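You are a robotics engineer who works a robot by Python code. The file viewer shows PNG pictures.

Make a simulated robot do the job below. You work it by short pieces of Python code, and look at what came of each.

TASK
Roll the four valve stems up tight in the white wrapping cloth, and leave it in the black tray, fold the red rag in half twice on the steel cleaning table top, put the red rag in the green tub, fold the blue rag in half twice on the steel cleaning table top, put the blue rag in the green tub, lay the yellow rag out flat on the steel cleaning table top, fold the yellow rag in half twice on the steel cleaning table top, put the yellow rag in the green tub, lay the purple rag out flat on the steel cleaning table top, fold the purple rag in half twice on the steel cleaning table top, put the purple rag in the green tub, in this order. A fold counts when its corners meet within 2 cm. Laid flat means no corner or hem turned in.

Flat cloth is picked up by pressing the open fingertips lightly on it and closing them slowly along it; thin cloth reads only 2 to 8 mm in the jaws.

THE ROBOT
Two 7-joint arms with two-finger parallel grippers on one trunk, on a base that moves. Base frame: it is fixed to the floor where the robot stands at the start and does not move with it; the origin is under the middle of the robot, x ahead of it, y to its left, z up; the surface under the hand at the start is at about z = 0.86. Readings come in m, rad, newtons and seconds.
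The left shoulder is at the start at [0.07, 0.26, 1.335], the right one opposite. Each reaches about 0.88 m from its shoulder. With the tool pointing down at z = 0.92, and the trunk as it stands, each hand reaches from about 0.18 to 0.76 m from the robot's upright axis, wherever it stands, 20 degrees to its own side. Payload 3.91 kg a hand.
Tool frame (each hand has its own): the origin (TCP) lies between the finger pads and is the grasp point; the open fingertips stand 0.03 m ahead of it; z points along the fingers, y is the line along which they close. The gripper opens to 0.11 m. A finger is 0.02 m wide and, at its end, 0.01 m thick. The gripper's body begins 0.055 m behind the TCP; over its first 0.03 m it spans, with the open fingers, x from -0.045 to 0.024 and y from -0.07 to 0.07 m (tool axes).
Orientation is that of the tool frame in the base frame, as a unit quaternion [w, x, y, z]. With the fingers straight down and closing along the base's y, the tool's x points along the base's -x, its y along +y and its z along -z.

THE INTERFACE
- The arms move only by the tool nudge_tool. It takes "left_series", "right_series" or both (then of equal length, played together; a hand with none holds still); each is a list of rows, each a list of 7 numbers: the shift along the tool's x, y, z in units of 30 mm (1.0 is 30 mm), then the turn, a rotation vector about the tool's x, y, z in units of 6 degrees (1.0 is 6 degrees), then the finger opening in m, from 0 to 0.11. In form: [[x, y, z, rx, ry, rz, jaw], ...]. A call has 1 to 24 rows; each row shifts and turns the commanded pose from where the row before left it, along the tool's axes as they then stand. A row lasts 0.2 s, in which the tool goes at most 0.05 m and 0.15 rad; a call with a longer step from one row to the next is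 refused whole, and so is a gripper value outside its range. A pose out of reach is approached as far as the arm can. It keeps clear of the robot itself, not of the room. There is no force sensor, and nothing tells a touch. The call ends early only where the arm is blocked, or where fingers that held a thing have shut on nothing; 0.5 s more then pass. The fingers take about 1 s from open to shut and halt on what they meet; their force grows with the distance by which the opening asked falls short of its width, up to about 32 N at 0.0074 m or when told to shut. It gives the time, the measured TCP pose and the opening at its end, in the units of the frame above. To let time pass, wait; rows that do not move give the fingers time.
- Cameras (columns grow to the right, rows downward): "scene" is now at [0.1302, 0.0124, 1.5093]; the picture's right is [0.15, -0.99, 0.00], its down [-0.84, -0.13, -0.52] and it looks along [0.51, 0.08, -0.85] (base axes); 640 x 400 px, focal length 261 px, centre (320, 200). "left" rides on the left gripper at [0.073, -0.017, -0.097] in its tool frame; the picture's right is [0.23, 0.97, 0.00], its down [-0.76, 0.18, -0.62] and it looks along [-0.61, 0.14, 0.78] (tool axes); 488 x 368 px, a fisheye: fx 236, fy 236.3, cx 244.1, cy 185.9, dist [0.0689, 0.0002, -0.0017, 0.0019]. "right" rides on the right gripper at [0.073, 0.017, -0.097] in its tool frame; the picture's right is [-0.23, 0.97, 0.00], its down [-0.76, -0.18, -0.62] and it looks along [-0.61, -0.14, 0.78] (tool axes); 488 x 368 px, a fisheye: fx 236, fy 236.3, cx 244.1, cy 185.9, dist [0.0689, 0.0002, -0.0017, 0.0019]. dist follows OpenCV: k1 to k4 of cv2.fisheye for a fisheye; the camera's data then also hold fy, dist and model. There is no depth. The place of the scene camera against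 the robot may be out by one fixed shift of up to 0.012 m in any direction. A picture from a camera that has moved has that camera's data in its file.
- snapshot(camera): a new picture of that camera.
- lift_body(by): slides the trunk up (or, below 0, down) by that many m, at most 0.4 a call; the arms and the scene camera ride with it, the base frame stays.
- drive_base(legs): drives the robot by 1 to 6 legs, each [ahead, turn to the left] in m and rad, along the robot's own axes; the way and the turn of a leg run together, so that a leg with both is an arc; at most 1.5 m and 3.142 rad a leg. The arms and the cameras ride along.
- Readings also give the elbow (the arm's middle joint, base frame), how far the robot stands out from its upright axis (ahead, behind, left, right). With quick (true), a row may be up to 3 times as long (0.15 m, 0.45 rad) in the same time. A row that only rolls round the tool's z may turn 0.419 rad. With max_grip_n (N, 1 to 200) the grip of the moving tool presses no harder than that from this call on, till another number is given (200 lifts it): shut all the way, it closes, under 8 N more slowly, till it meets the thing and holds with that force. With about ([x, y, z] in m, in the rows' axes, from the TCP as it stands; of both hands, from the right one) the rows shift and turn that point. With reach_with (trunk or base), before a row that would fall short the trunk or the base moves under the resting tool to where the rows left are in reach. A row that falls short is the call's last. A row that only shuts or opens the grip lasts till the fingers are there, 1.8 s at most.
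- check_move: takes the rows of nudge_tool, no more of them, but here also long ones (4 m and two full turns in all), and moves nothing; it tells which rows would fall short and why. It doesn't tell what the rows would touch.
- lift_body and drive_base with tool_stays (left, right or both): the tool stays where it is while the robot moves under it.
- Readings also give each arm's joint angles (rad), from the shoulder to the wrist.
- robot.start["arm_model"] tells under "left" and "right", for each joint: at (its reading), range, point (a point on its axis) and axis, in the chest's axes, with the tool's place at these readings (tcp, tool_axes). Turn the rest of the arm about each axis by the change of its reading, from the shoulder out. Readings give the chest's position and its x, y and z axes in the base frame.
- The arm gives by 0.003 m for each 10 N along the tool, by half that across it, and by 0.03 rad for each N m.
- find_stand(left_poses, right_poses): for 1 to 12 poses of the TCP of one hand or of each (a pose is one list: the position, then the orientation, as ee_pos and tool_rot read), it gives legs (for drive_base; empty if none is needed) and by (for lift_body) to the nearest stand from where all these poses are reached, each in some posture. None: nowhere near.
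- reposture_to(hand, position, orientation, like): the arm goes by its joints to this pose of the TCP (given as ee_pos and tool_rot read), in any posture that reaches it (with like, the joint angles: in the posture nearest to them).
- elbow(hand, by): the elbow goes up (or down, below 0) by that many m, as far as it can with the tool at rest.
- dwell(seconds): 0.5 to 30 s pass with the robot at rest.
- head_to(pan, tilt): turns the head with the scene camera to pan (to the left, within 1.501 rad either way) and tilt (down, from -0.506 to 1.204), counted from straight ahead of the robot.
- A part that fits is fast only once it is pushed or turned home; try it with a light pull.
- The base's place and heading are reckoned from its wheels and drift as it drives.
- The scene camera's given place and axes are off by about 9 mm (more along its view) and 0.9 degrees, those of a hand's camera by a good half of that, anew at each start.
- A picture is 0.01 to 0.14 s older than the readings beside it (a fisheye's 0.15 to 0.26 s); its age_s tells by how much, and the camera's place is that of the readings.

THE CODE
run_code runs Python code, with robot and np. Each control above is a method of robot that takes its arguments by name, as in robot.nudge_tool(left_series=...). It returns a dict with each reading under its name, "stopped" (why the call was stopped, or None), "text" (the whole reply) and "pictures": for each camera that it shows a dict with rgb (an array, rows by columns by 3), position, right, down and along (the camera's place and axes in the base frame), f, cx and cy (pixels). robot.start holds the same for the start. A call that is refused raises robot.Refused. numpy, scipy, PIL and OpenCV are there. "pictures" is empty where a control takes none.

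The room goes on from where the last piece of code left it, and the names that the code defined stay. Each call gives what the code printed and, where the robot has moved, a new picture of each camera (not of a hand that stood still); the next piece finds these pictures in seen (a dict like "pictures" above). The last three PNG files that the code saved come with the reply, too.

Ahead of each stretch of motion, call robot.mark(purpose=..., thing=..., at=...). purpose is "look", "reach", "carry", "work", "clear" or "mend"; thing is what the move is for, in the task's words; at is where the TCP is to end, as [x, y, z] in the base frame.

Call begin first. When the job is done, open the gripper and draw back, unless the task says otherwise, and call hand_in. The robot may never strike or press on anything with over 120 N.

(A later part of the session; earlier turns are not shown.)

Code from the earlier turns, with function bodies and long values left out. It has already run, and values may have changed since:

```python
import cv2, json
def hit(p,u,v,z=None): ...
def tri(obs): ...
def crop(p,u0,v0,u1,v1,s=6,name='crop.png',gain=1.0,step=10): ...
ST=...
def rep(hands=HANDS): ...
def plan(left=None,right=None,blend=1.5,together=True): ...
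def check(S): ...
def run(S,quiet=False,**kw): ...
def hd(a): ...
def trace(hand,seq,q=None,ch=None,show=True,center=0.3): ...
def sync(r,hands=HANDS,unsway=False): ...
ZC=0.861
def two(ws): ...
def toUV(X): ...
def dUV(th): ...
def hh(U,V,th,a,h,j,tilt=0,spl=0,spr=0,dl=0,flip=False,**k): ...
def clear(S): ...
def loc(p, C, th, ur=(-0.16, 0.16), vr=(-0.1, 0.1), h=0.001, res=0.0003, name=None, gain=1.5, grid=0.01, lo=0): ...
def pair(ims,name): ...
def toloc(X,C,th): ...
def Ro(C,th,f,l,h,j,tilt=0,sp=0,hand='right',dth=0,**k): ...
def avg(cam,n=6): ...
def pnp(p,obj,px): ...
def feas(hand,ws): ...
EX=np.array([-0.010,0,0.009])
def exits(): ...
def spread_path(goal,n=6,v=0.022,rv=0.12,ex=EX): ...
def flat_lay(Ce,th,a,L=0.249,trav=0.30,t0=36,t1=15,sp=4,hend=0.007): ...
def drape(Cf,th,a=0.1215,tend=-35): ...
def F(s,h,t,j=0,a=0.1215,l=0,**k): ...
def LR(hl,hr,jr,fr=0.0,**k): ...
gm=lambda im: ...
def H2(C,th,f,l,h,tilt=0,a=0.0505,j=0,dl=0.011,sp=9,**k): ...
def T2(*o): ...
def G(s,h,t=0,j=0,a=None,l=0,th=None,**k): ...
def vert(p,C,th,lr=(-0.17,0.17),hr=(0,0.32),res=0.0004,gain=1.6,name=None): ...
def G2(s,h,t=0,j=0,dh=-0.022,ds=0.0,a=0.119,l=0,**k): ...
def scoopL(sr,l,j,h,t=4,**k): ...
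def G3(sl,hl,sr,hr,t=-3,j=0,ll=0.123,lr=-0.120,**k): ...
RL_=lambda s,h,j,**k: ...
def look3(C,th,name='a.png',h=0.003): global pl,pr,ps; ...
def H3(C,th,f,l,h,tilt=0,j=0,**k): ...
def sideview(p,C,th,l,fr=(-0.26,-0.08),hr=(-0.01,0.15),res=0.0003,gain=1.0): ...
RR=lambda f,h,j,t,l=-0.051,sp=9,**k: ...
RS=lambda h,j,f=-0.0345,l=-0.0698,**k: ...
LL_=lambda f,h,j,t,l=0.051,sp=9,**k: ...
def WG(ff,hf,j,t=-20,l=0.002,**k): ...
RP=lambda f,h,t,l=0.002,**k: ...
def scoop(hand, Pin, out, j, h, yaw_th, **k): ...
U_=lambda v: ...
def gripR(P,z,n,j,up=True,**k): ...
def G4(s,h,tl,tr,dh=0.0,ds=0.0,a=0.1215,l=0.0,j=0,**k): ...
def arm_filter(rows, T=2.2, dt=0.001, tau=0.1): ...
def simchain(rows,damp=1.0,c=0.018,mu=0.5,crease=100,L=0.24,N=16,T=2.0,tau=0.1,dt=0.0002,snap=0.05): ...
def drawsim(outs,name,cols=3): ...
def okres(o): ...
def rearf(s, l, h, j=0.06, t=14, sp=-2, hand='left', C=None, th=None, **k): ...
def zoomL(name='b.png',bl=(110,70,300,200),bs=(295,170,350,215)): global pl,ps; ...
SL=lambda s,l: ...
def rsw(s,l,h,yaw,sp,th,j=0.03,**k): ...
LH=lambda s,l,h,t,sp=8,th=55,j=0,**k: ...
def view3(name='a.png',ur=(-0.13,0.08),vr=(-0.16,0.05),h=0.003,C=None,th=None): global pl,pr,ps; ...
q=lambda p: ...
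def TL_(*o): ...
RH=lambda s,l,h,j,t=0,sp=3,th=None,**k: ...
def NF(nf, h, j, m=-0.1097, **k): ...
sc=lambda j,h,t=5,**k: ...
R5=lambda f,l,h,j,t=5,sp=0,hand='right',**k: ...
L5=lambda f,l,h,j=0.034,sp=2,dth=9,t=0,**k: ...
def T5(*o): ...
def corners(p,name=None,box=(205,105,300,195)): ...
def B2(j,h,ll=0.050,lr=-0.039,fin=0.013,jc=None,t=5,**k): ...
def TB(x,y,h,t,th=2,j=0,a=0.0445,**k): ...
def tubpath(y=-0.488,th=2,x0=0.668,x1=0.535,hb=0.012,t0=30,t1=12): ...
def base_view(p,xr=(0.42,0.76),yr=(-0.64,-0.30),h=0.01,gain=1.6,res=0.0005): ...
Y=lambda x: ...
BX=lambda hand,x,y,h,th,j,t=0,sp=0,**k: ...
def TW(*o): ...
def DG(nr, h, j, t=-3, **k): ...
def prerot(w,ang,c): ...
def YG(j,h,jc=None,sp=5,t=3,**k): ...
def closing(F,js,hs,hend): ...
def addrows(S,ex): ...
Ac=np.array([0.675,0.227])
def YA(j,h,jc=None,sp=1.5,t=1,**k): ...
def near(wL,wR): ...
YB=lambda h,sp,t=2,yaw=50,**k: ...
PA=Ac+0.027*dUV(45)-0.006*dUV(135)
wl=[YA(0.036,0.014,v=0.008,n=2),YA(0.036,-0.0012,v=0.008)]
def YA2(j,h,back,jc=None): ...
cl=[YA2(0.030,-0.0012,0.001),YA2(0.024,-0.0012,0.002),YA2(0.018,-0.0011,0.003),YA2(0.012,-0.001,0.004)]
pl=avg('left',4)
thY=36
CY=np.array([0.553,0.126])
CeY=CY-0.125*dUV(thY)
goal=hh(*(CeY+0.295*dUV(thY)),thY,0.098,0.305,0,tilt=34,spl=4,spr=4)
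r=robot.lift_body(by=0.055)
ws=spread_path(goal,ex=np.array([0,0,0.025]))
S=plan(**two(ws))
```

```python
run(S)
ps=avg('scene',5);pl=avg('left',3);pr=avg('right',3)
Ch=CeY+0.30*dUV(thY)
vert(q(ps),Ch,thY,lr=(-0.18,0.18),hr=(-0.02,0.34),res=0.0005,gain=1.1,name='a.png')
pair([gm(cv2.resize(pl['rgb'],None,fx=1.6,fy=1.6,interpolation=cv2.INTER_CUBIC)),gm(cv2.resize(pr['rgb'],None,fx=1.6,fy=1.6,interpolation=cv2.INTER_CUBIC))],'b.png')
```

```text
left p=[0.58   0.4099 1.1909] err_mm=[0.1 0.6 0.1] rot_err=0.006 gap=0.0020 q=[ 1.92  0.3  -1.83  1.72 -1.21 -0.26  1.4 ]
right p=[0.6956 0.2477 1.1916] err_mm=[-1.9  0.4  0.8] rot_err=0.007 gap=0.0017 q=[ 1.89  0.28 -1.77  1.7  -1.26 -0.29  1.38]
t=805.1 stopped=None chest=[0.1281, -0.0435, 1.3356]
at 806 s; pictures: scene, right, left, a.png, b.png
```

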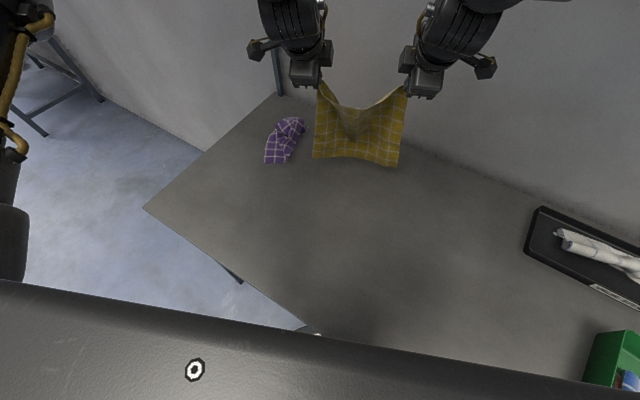

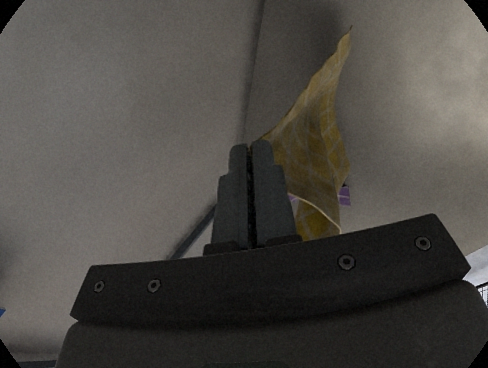

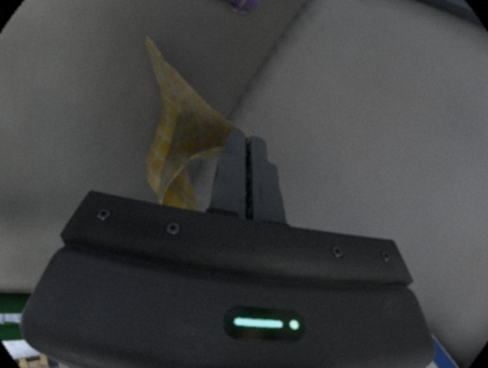

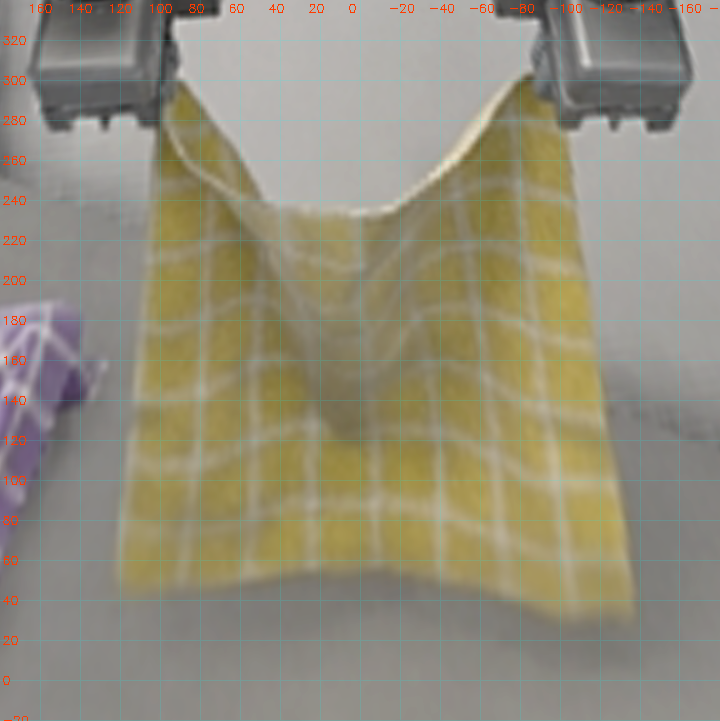

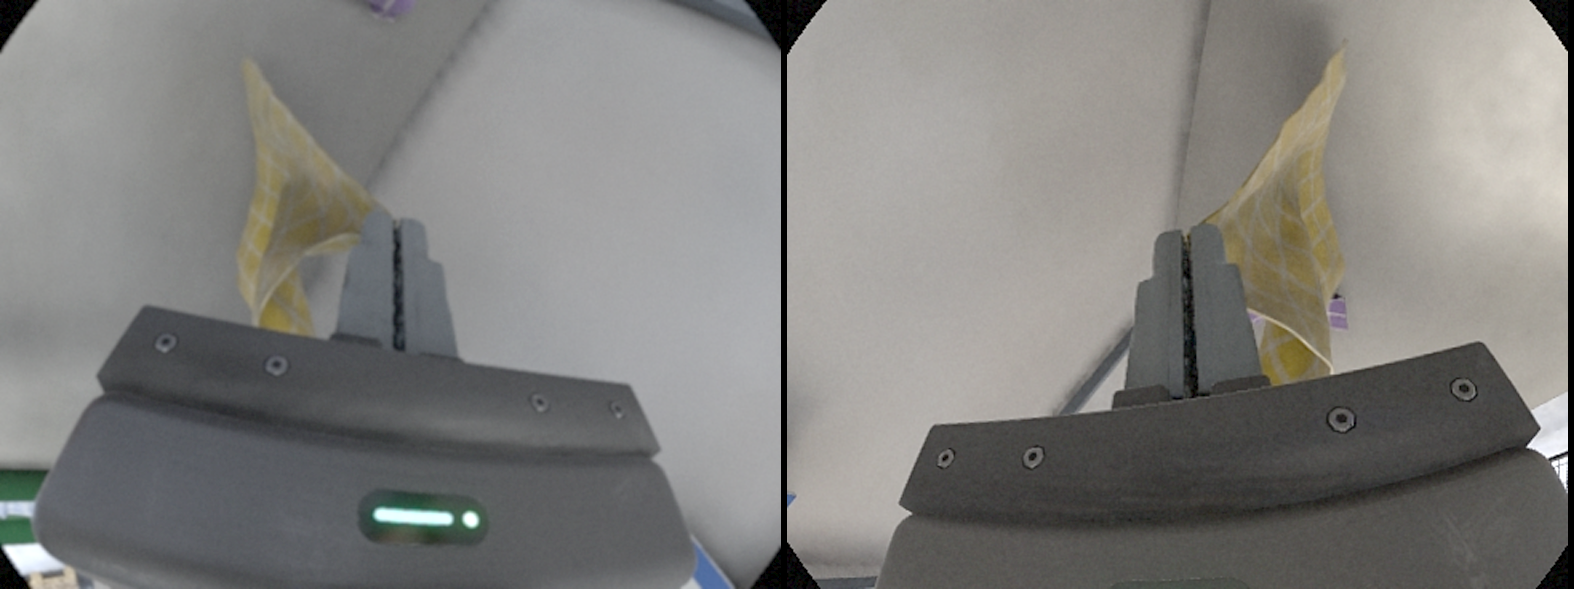

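```python
rep()
ps=avg('scene',6);pl=avg('left',5);pr=avg('right',5)
pair([crop(q(pl),130,20,260,215,s=4,name=None),crop(q(pr),240,15,370,245,s=4,name=None)],'a.png')
crop(q(ps),300,70,420,180,s=8,name='b.png');
```

```text
left p=[0.58   0.4099 1.1909] err_mm=[0.1 0.6 0.1] rot_err=0.006 gap=0.0020 q=[ 1.92  0.3  -1.83  1.72 -1.21 -0.26  1.4 ]
right p=[0.6956 0.2477 1.1916] err_mm=[-1.9  0.4  0.8] rot_err=0.007 gap=0.0017 q=[ 1.89  0.28 -1.77  1.7  -1.26 -0.29  1.38]
t=805.1 stopped=None chest=[0.1281, -0.0435, 1.3356]
at 806 s; pictures: a.png, b.png
```

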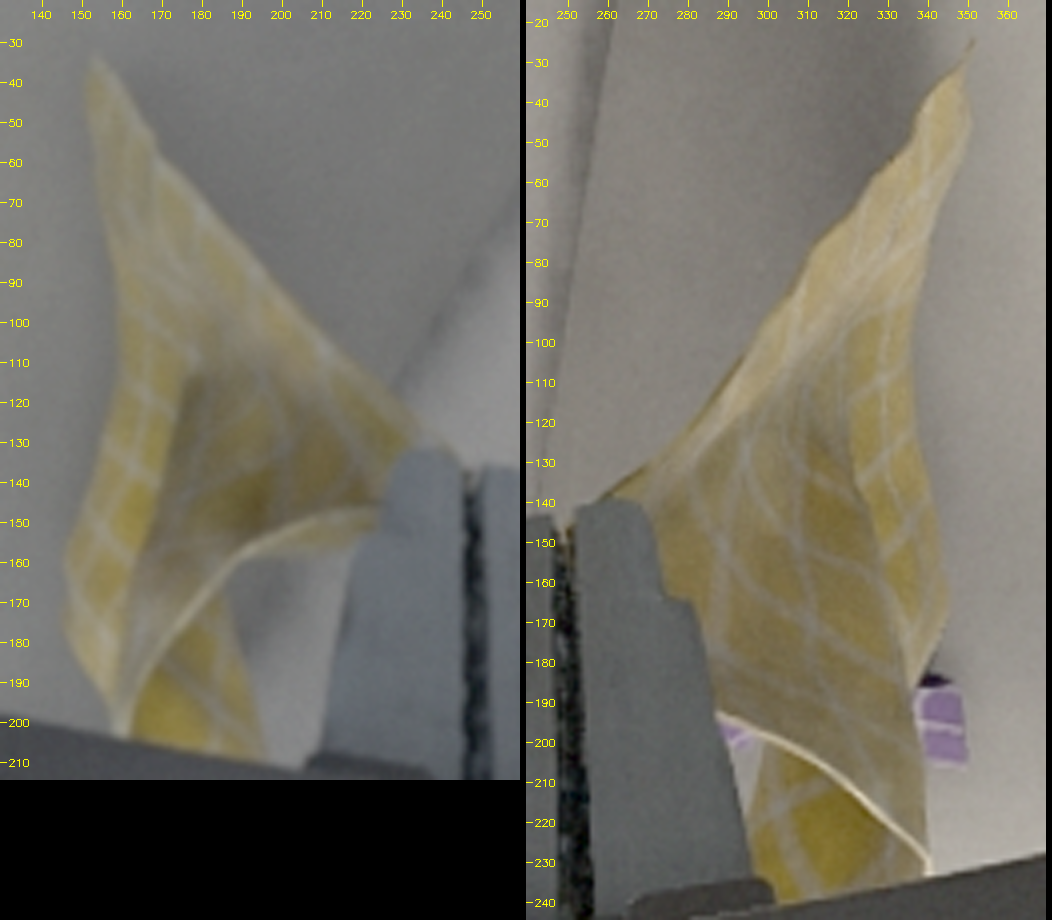

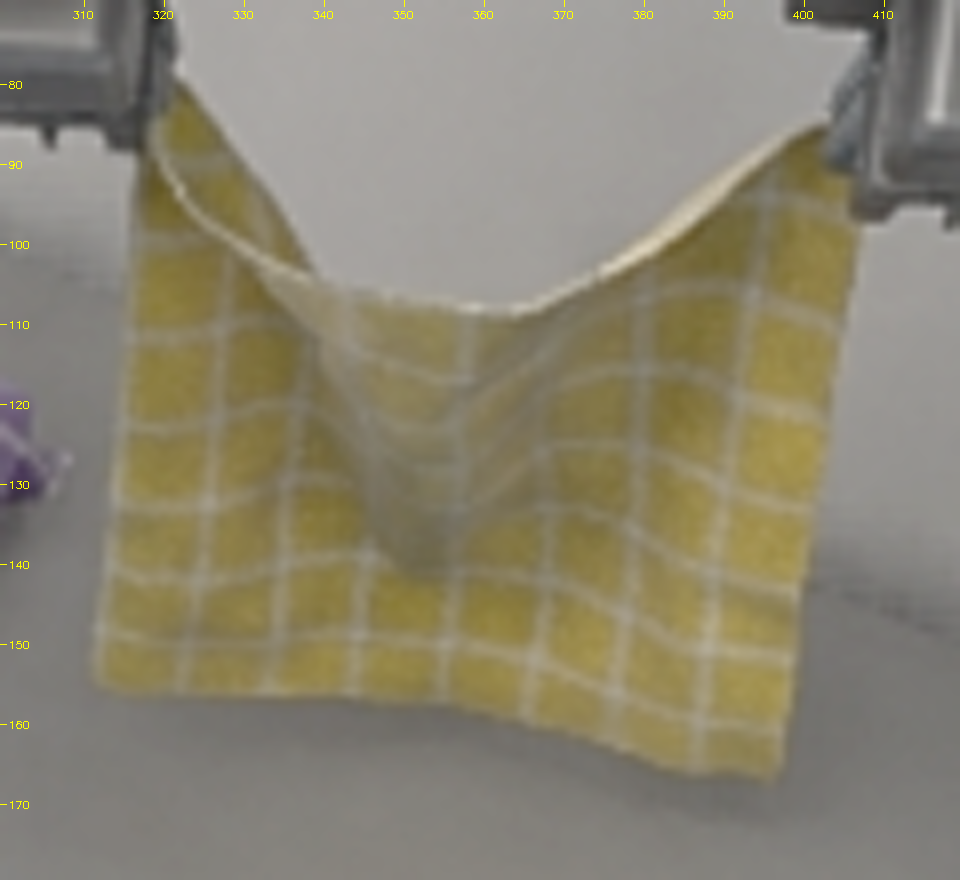

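```python
Ch=CeY+0.295*dUV(thY)
def L_(*o):
    X,e=tri(list(o));return np.round(toloc(X,Ch,thY)*1000,1),[float(x) for x in e]
print('BL',L_((ps,311.3,155.3),(pl,153,33)))
print('BR',L_((ps,397,167),(pr,351.5,24)))
for a,b in (((312.3,148.2),(160,42)),((313,141),(168,55)),((313.8,132.5),(180,72)),((314.7,122.7),(193,88)),((315.5,111.5),(211,107))):
    print('L',L_((ps,*a),(pl,*b)))
for a,b in (((398,160.5),(342,37)),((399,152),(334,50)),((400.5,143.5),(324,62)),((402,133),(311,77))):
    print('R',L_((ps,*a),(pr,*b)))
```

```text
BL (array([  3.8, 121.2,  47.2]), [0.0013, 0.0013])
BR (array([ -11.2, -132.4,   55.4]), [0.0016, 0.0016])
L (array([  5.2, 116.1,  78.8]), [0.0028, 0.0028])
L (array([  4.5, 110.2, 113. ]), [0.0063, 0.0063])
L (array([  4.3, 104. , 151.1]), [0.0105, 0.0105])
L (array([  3.8, 100.4, 188.5]), [0.0118, 0.0118])
L (array([  4.1,  98.1, 226.8]), [0.013, 0.013])
R (array([  -7.3, -124.6,   83.9]), [0.0067, 0.0067])
R (array([  -7.1, -117.7,  120. ]), [0.0082, 0.0082])
R (array([  -5.6, -113.5,  152.1]), [0.0093, 0.0093])
R (array([  -3.8, -109. ,  187.4]), [0.0093, 0.0093])
at 806 s; pictures: none, as the robot has not moved
```

```python
fY=lambda s,h,t,a=0.115,j=0,sp=4,**k:hh(*(CeY+s*dUV(thY)),thY,a,h,j,tilt=t,spl=sp,spr=sp,**k)
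ws=[fY(0.305,0.277,34,a=0.114,v=0.008)]
S=plan(**two(ws));print(len(S['left']),check(S))
robot.mark(purpose='work',thing='yellow rag',at=list(ws[-1][0]['p']))
run(S)
ps=avg('scene',6);pl=avg('left',5);pr=avg('right',5)
vert(q(ps),CeY+0.305*dUV(thY),thY,lr=(-0.18,0.18),hr=(-0.02,0.32),res=0.0005,gain=1.1,name='a.png')
pair([crop(q(pl),130,20,260,215,s=4,name=None),crop(q(pr),240,15,370,245,s=4,name=None)],'b.png')
```

```text
6 every row is in reach
left p=[0.5777 0.4288 1.163 ] err_mm=[-0.9  0.7  0.2] rot_err=0.006 gap=0.0020 q=[ 1.87  0.34 -1.85  1.7  -1.16 -0.31  1.34]
right p=[0.7128 0.2405 1.1631] err_mm=[-2.2  0.2  0.3] rot_err=0.004 gap=0.0017 q=[ 1.84  0.31 -1.81  1.69 -1.19 -0.33  1.33]
t=808.2 stopped=None chest=[0.1278, -0.0435, 1.3358]
at 809 s; pictures: scene, right, left, a.png, b.png
```

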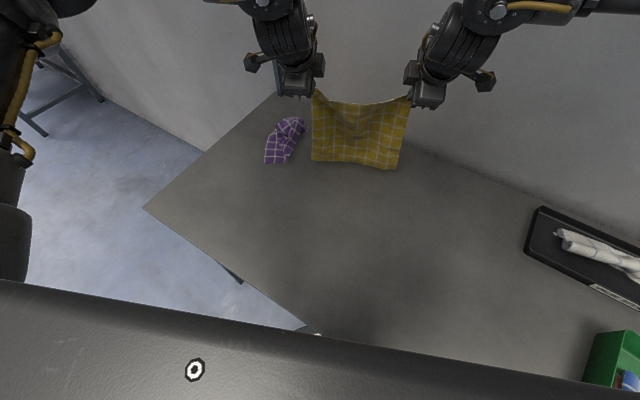

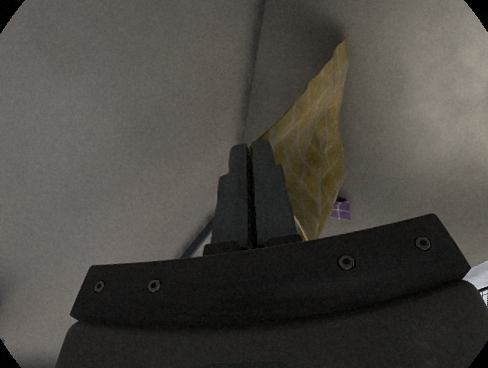

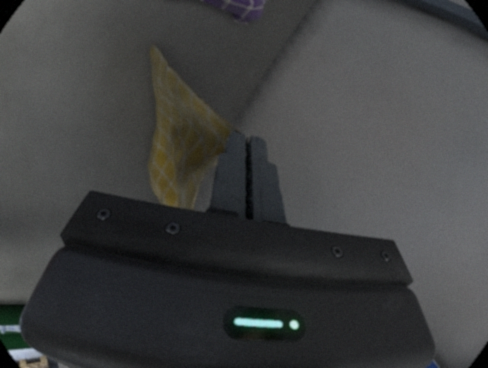

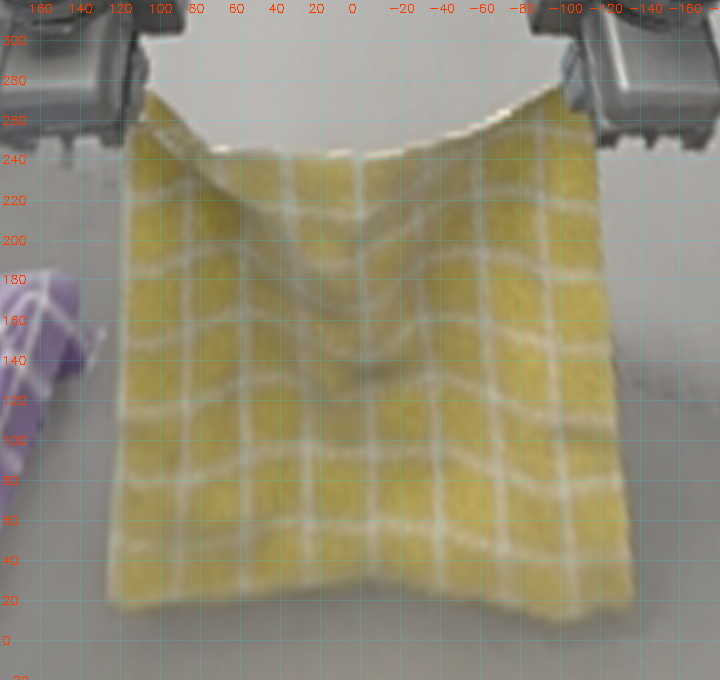

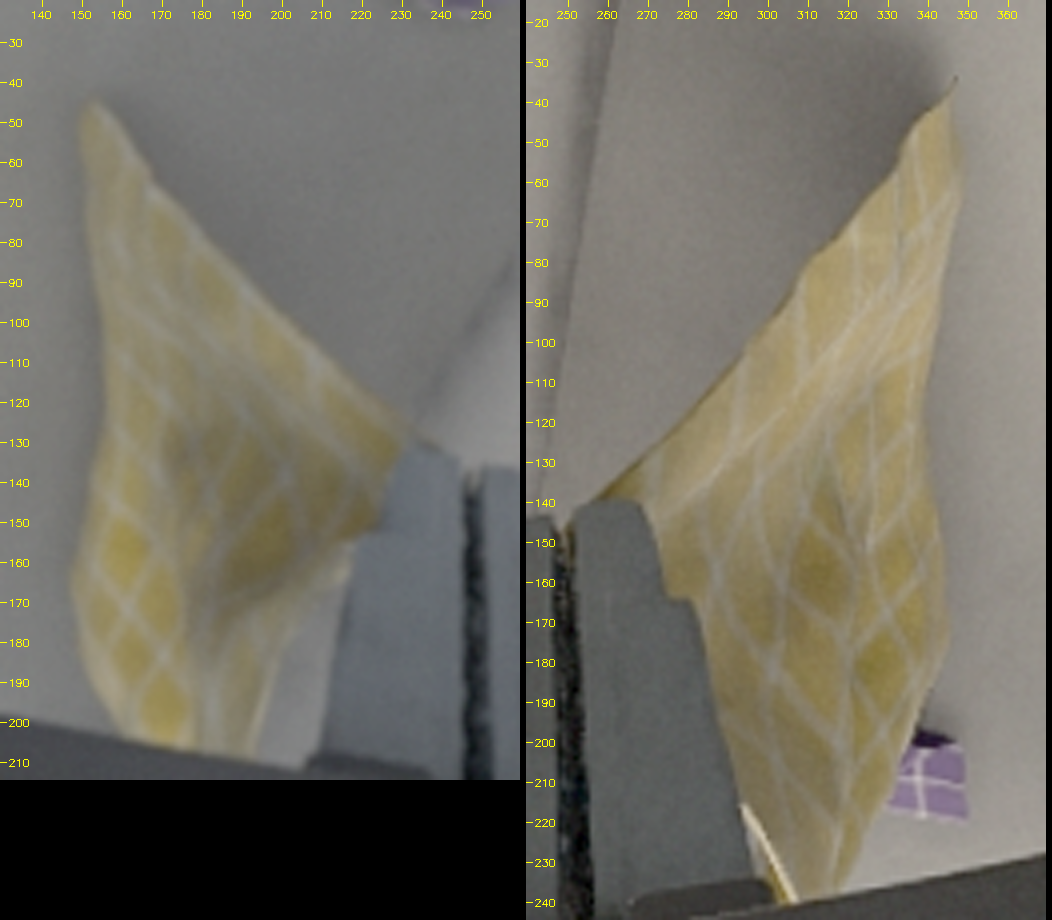

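```python
aY=0.118
ws=[fY(0.285,0.259,33,a=aY,v=0.018),fY(0.24,0.238,30,a=aY,v=0.022),fY(0.195,0.205,27,a=aY,v=0.024),fY(0.12,0.125,21,a=aY,v=0.028),fY(0.025,0.026,15,a=aY,v=0.025),fY(0.0,0.006,14,a=aY,v=0.012)]
S=plan(**two(ws));print(len(S['left']),check(S))
np.set_printoptions(precision=2)
print(trace('left',S['left'],show=False)[::4]);print(trace('right',S['right'],show=False)[-1])
np.set_printoptions(precision=4)
```

```text
20 every row is in reach
[[ 1.9   0.33 -1.92  1.73 -1.11 -0.3   1.37  0.07  0.  ]
 [ 1.91  0.33 -2.    1.96 -1.1  -0.34  1.58  0.06  0.  ]
 [ 1.82  0.29 -2.07  2.13 -1.1  -0.44  1.77  0.04  0.  ]
 [ 1.65  0.23 -2.15  2.2  -1.1  -0.58  1.9   0.04  0.  ]
 [ 1.46  0.18 -2.2   2.21 -1.13 -0.73  1.97  0.04  0.  ]]
[ 1.4   0.15 -2.21  2.2  -1.14 -0.77  1.98  0.01  0.  ]
at 809 s; pictures: scene
```

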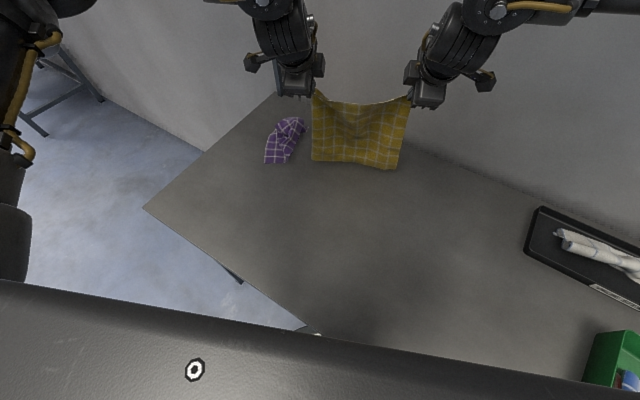

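```python
robot.mark(purpose='work',thing='yellow rag',at=list(ws[-1][0]['p']))
run(S)
ps=avg('scene',6);pl=avg('left',5);pr=avg('right',5)
pair([loc(q(p),CeY,thY,ur=(-0.04,0.30),vr=vr,h=0.002,res=0.0004,gain=1.1,grid=0.02) for p,vr in ((pl,(0.04,0.18)),(ps,(-0.17,0.17)),(pr,(-0.18,-0.04)))],'a.png')
pair([gm(cv2.resize(pl['rgb'],None,fx=1.6,fy=1.6,interpolation=cv2.INTER_CUBIC)),gm(cv2.resize(pr['rgb'],None,fx=1.6,fy=1.6,interpolation=cv2.INTER_CUBIC))],'b.png')
```

```text
left p=[0.3364 0.2568 0.8973] err_mm=[-0.7 -0.9  1.3] rot_err=0.005 gap=0.0020 q=[ 1.36  0.19 -2.14  2.22 -1.23 -0.78  2.01]
right p=[0.4764 0.0642 0.8961] err_mm=[-1.9  0.9  0.1] rot_err=0.010 gap=0.0017 q=[ 1.36  0.17 -2.14  2.2  -1.24 -0.78  2.01]
t=813.5 stopped=None chest=[0.1278, -0.0434, 1.3356]
at 814 s; pictures: scene, right, left, a.png, b.png
```

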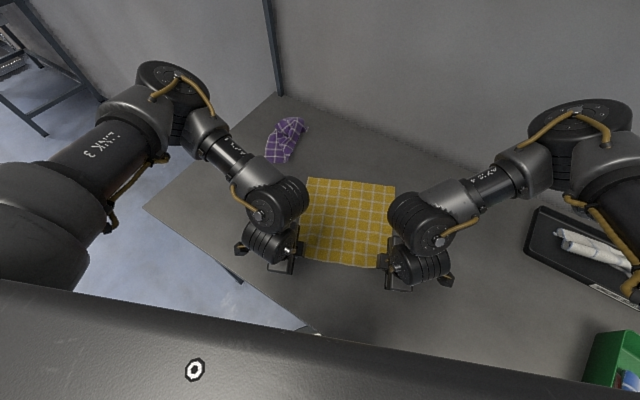

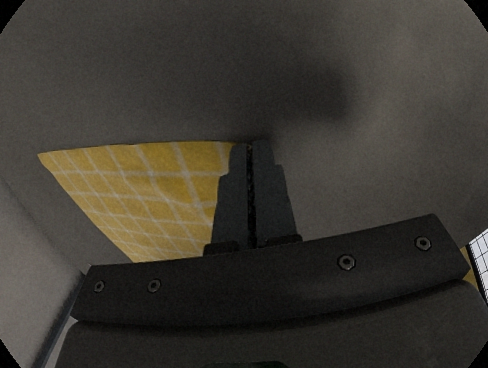

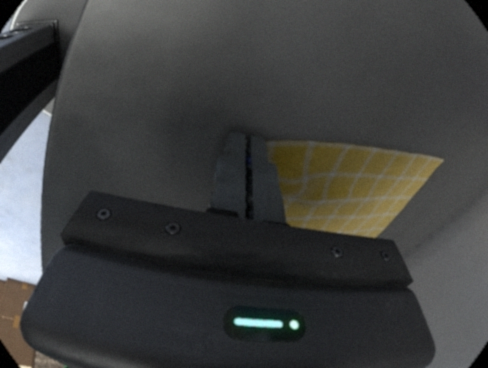

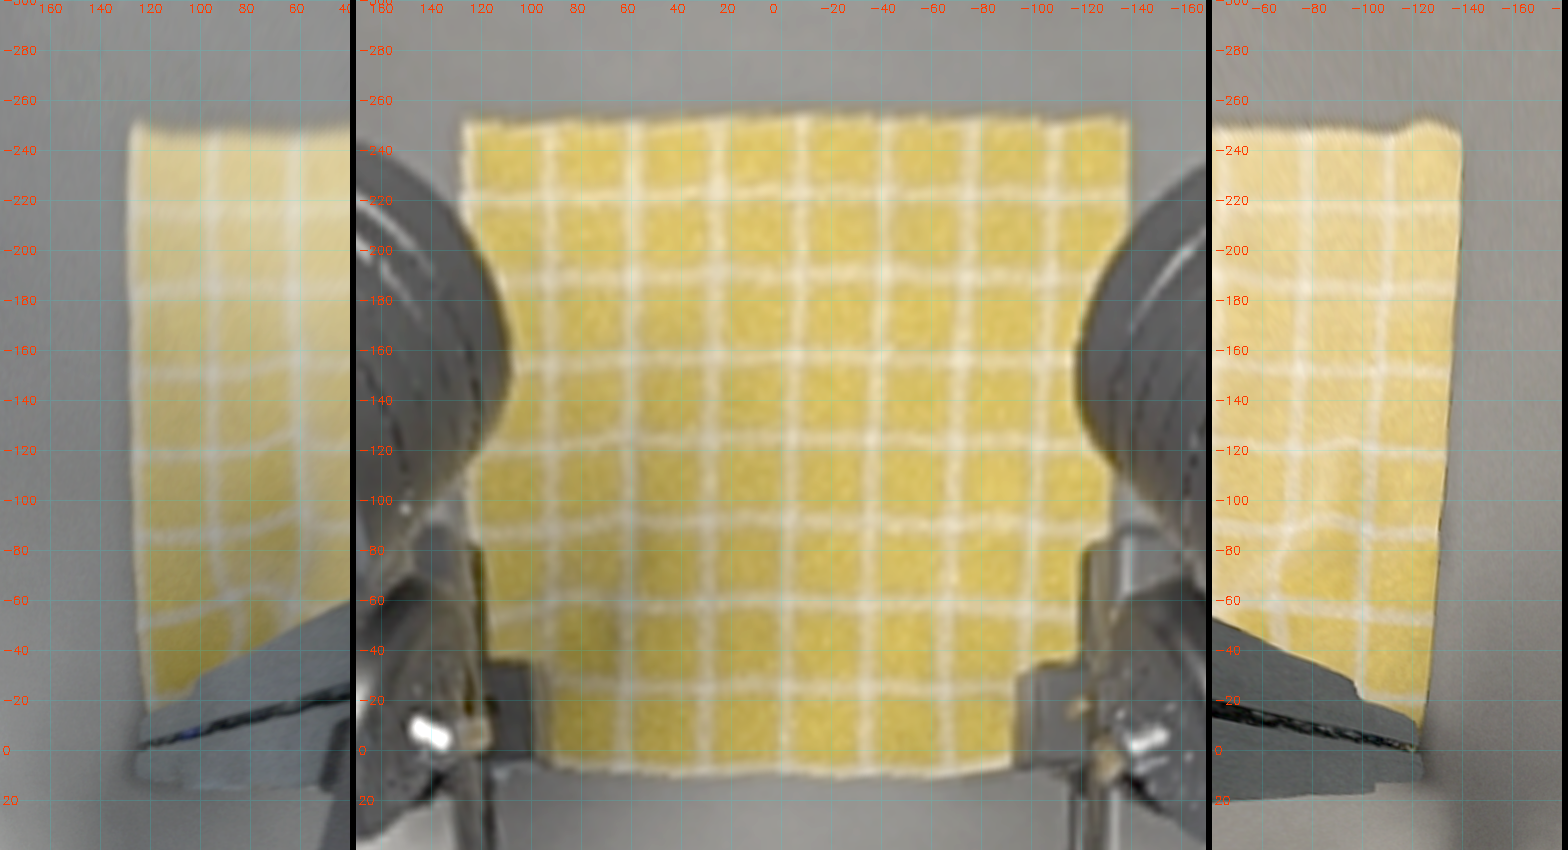

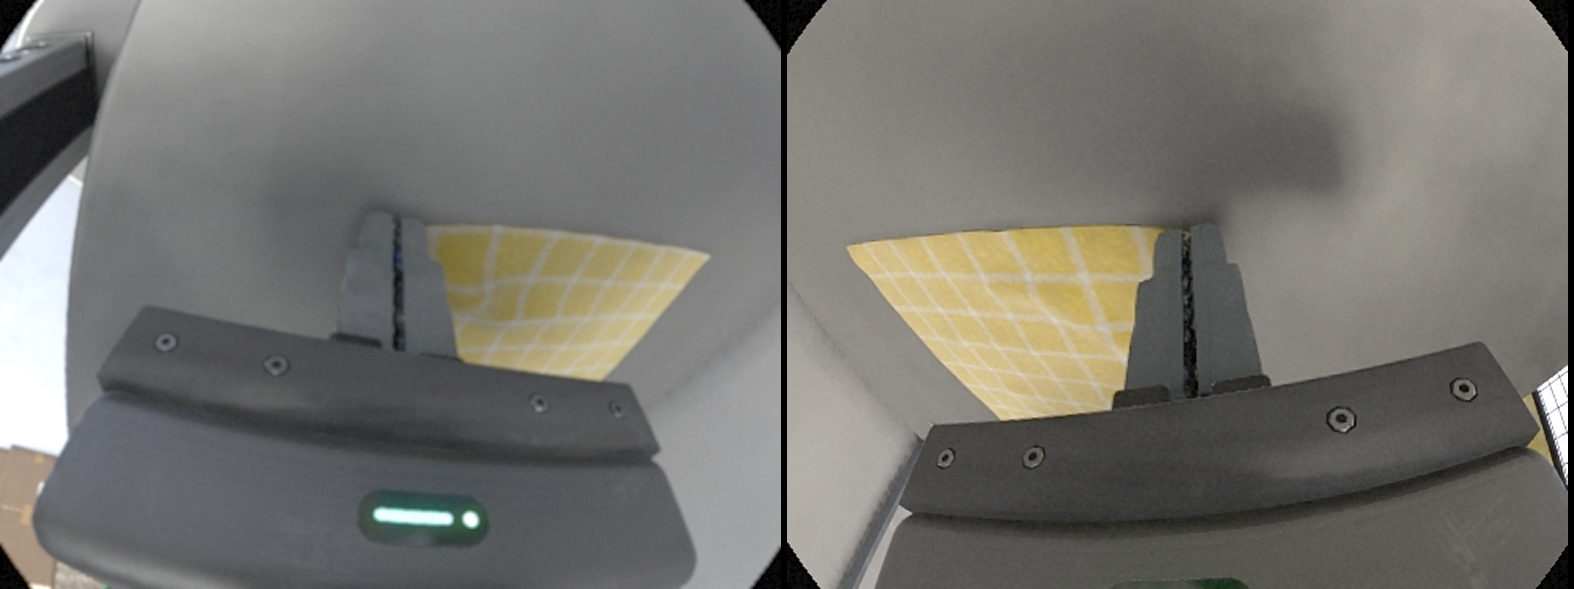

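```python
def YY(s,l,a,h,j,t,sp=3,th=None,C=None,**k):
    th=thY if th is None else th;C=CeY if C is None else C
    return hh(*(C+s*dUV(th)+l*dUV(th+90)),th,a,h,j,tilt=t,spl=sp,spr=sp,**k)
ws=[YY(-0.002,-0.0035,0.1235,0.0035,0,8,v=0.004,rv=0.04)]
S=plan(**two(ws))
addrows(S,[YY(-0.004,-0.0035,0.1235,0.0035,0.008,7),YY(-0.009,-0.0035,0.1235,0.004,0.018,6),YY(-0.012,-0.0035,0.1235,0.007,0.026,5),YY(-0.013,-0.0035,0.1235,0.018,0.032,4),YY(-0.013,-0.0035,0.1235,0.032,0.036,3),YY(-0.013,-0.0035,0.1235,0.04,0.036,2)])
print(len(S['left']),check(S))
robot.mark(purpose='clear',thing='yellow rag',at=list(S['left'][-1][0]))
run(S)
def lookY(ur=(-0.04,0.30),name='a.png',h=0.002,res=0.0004):
    global ps,pl,pr
    ps=avg('scene',6);pl=avg('left',5);pr=avg('right',5)
    pair([loc(q(p),CeY,thY,ur=ur,vr=vr,h=h,res=res,gain=1.1,grid=0.02) for p,vr in ((pl,(0.04,0.18)),(ps,(-0.17,0.17)),(pr,(-0.18,-0.04)))],name)
lookY()
pair([crop(q(pl),190,90,340,220,s=6,name=None),crop(q(pr),160,90,310,220,s=6,name=None)],'b.png')
```

```text
11 every row is in reach
left p=[0.3308 0.254  0.9322] err_mm=[ 0.  -0.8  1.3] rot_err=0.005 gap=0.0360 q=[ 1.45  0.27 -2.03  2.23 -1.2  -0.44  1.91]
right p=[0.476  0.0537 0.9311] err_mm=[-1.8  1.2  0.2] rot_err=0.008 gap=0.0357 q=[ 1.46  0.25 -2.05  2.22 -1.19 -0.44  1.91]
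t=816.4 stopped=None chest=[0.1279, -0.0435, 1.3348]
at 816 s; pictures: scene, right, left, a.png, b.png
```

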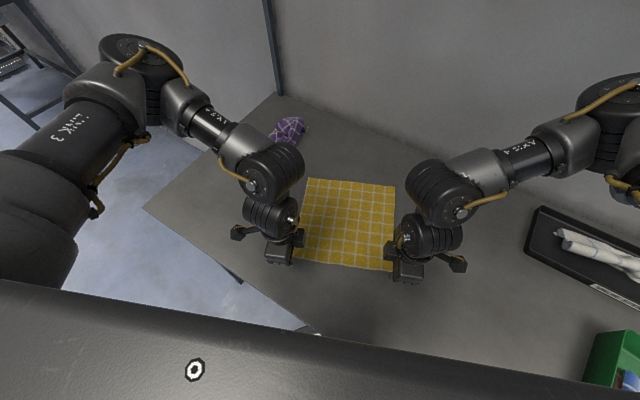

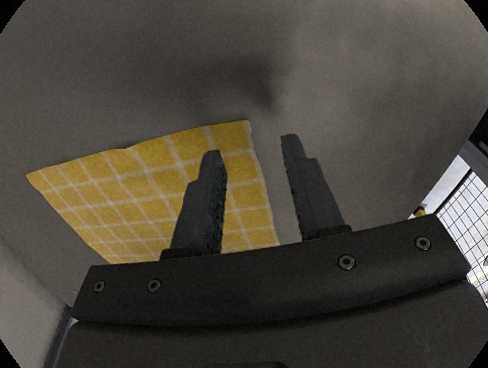

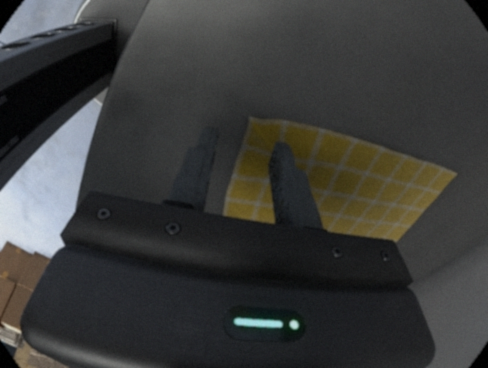

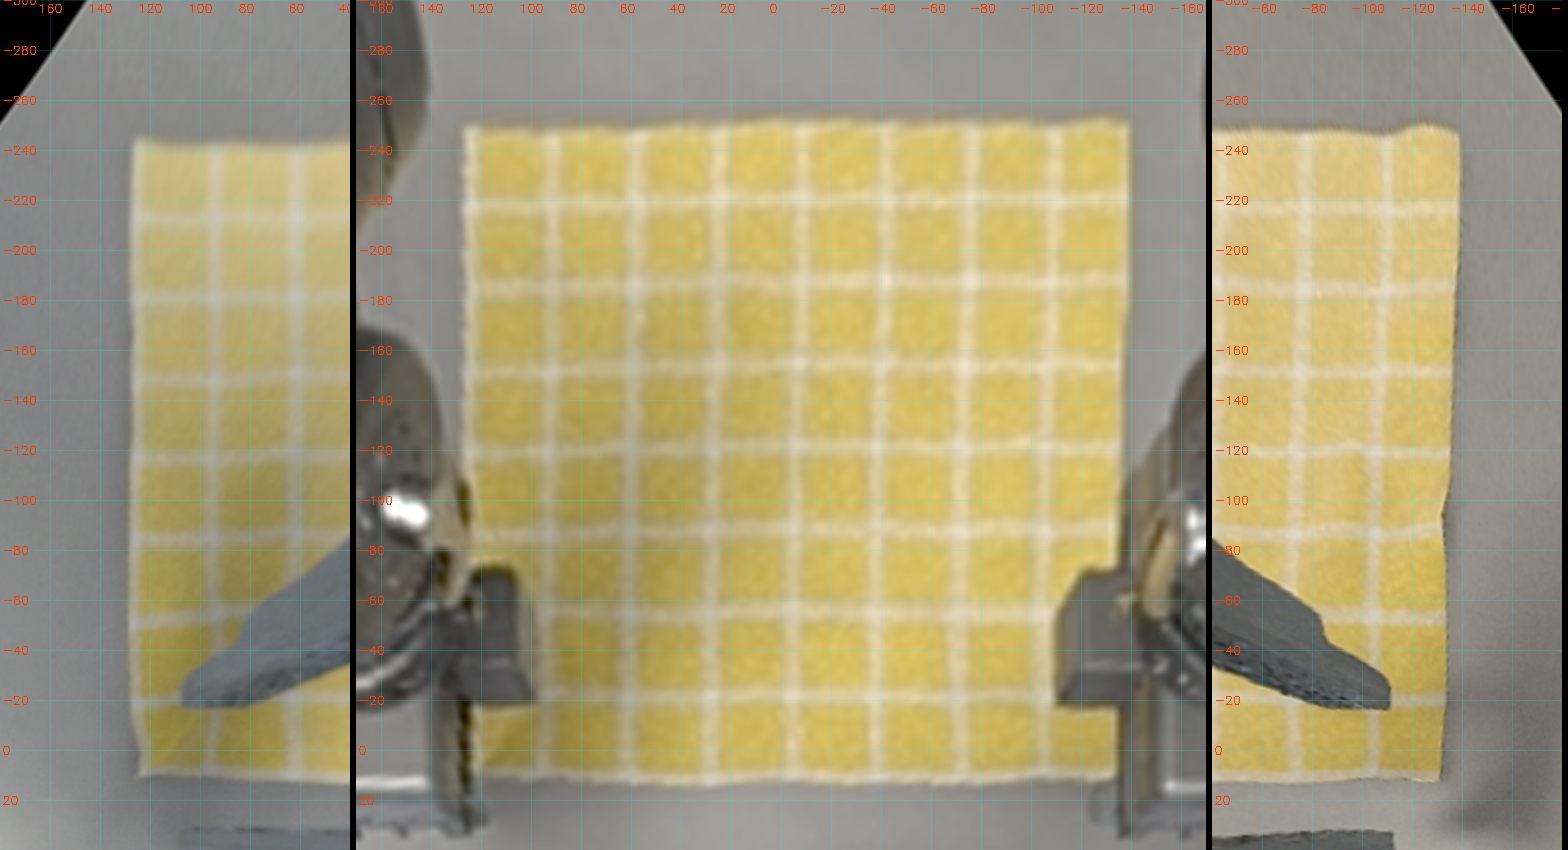

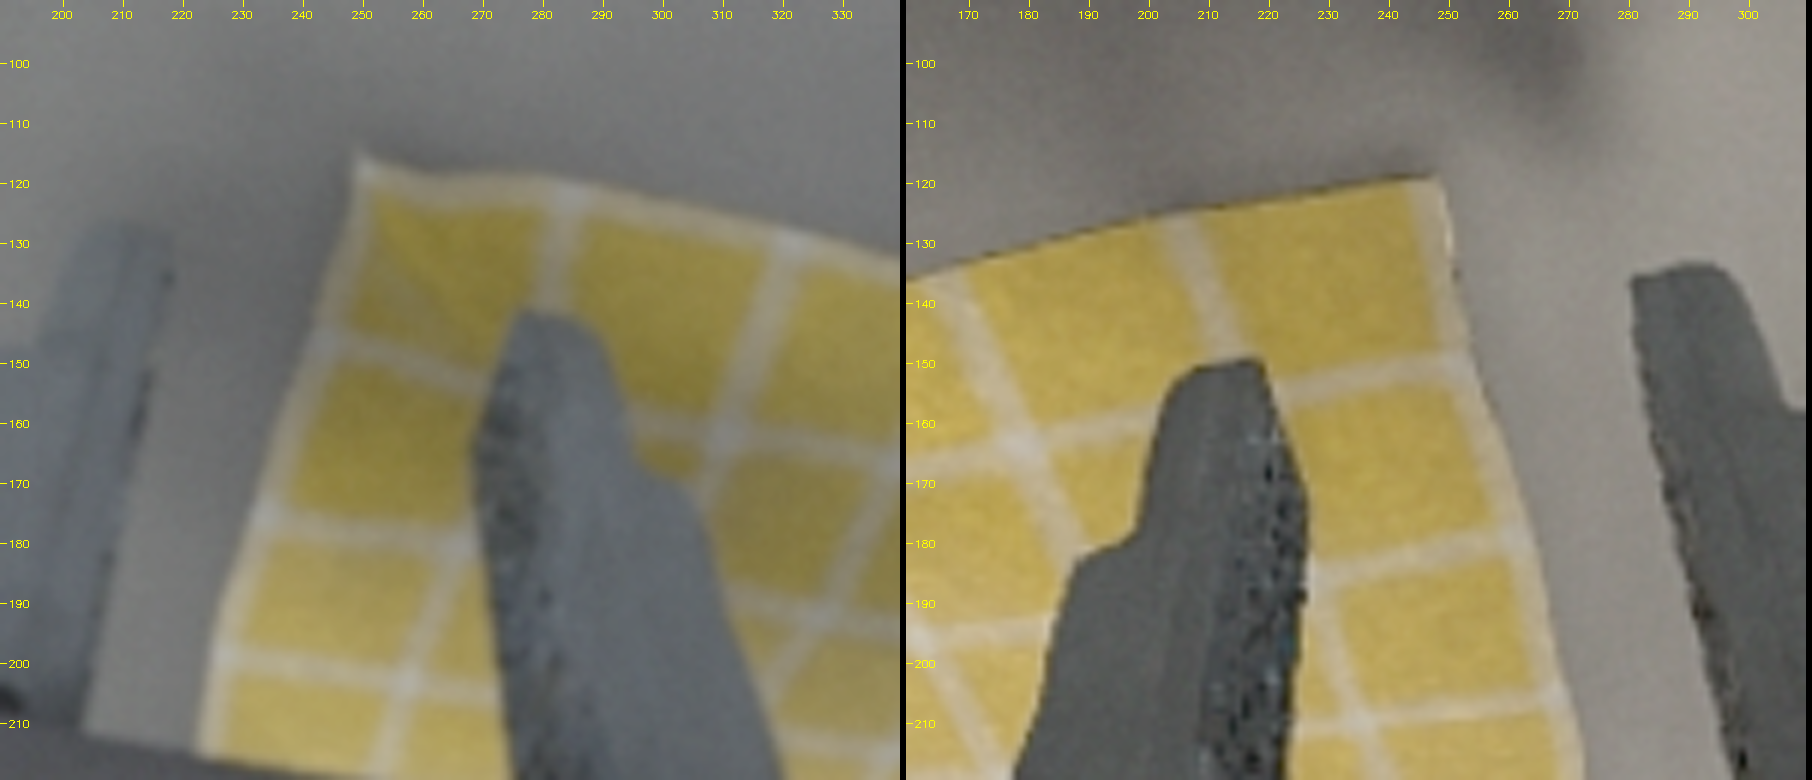

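```python
r=robot.dwell(seconds=1.0);ST['rd']=r
def lo(p,u,v,h=0.002): return np.round(toloc(hit(p,u,v,ZC+h),CeY,thY)*1000,1)
print(lo(pl,249,114.5),lo(pr,248.5,118.5))
pair([crop(q(pl),420,150,470,200,s=10,name=None),crop(q(pr),15,150,65,200,s=10,name=None)],'a.png')
```

```text
[-10.7 125.5   2. ] [ -12.6 -131.1    2. ]
at 817 s; pictures: scene, a.png
```

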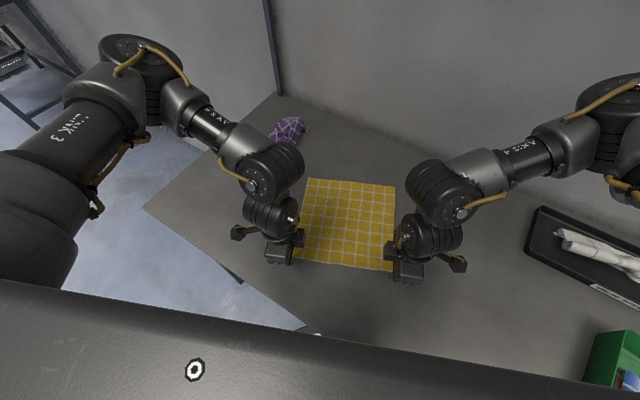

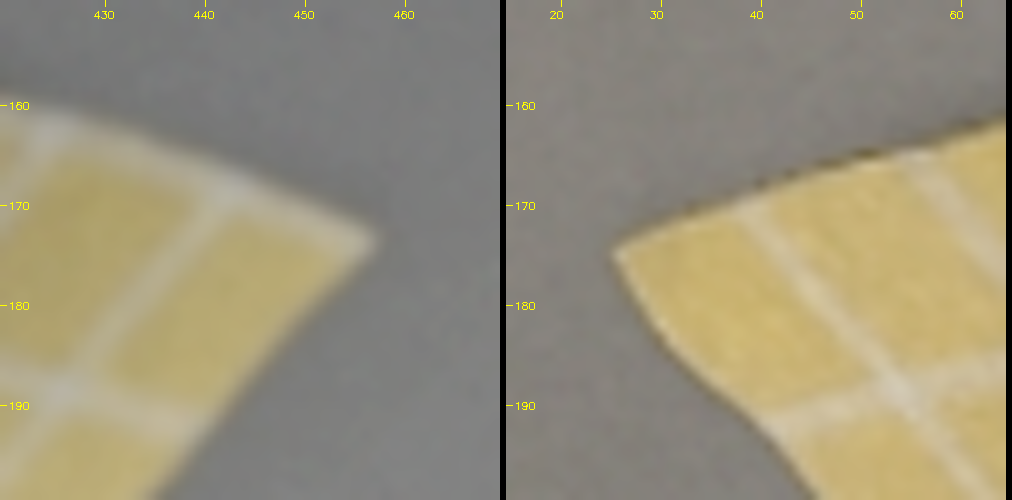

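```python
def Y2(sl,ll,hl,sr,lr,hr,j,t=1,sp=1.5,**k):
    return (Ro(CeY,thY,sl,ll,hl,j,tilt=t,sp=sp,hand='left',**k),Ro(CeY,thY,sr,lr,hr,j,tilt=t,sp=sp,hand='right',**k))
fL,fR,lL,lR=0.0118,0.0105,0.118,-0.1235
def YS(j,hl,hr,jc=None,**k): return Y2(fL-j/2,lL,hl,fR-j/2,lR,hr,j if jc is None else jc,**k)
ws=[YS(0.036,0.012,0.012,v=0.012),YS(0.036,-0.0010,-0.0004,v=0.007)]
S=plan(**two(ws));print(len(S['left']),check(S))
robot.mark(purpose='reach',thing='yellow rag',at=list(ws[-1][0]['p']))
run(S)
pl=avg('left',4);pr=avg('right',4)
pair([loc(q(pl),CeY,thY,ur=(-0.04,0.05),vr=(0.08,0.15),h=0.001,res=0.00015,gain=1.1),loc(q(pr),CeY,thY,ur=(-0.04,0.05),vr=(-0.155,-0.085),h=0.001,res=0.00015,gain=1.1)],'a.png')
```

```text
6 every row is in reach
left p=[0.3381 0.2557 0.8915] err_mm=[-0.2 -1.2  1.5] rot_err=0.002 gap=0.0360 q=[ 1.37  0.25 -2.07  2.09 -1.15 -0.46  1.8 ]
right p=[0.4779 0.0606 0.8912] err_mm=[-2.3  1.1  0.6] rot_err=0.007 gap=0.0354 q=[ 1.37  0.24 -2.08  2.08 -1.15 -0.46  1.79]
t=819.0 stopped=None chest=[0.1273, -0.0438, 1.3358]
at 819 s; pictures: scene, right, left, a.png
```

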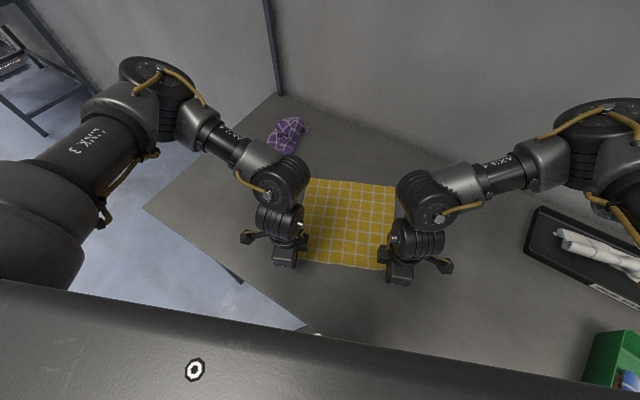

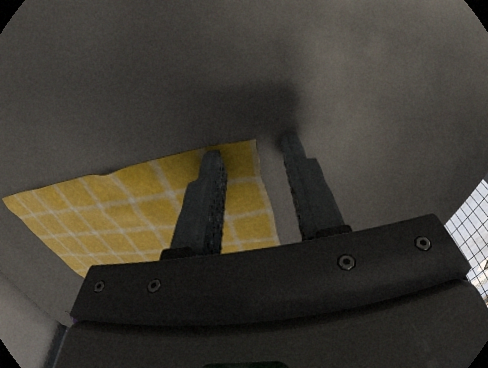

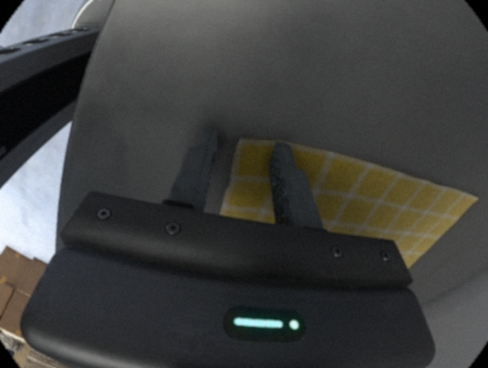

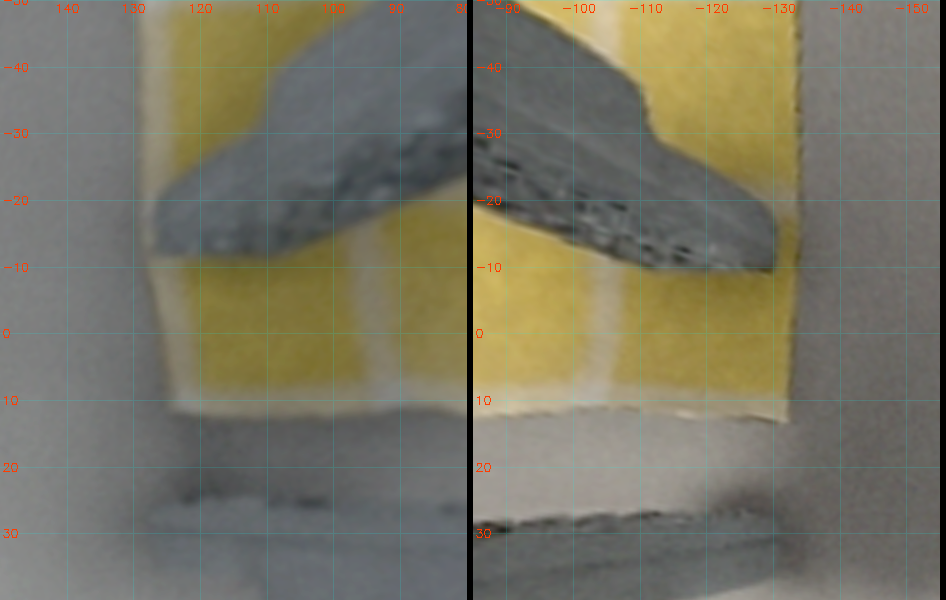

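```python
lR=-0.1245
S={'left':[],'right':[]}
addrows(S,[YS(j,-0.0010,-0.0008) for j in (0.030,0.024,0.018,0.012)]+[YS(0.007,-0.0006,-0.0005),YS(0.004,-0.0002,-0.0002,jc=0),YS(0.004,0.0002,0.0002,jc=0),YS(0.004,0.0004,0.0004,jc=0)])
robot.mark(purpose='work',thing='yellow rag',at=list(S['left'][-1][0]))
run(S)
pl=avg('left',4);pr=avg('right',4)
pair([crop(q(pl),200,100,320,200,s=7,name=None),crop(q(pr),180,105,300,205,s=7,name=None)],'a.png')
```

```text
left p=[0.3506 0.265  0.893 ] err_mm=[-0.7 -1.3  1.6] rot_err=0.002 gap=0.0020 q=[ 1.38  0.26 -2.06  2.05 -1.14 -0.43  1.75]
right p=[0.4918 0.0686 0.8916] err_mm=[-1.9  0.5  0.2] rot_err=0.007 gap=0.0017 q=[ 1.38  0.26 -2.06  2.04 -1.14 -0.43  1.74]
t=821.0 stopped=None chest=[0.1278, -0.0436, 1.3357]
at 821 s; pictures: scene, right, left, a.png
```

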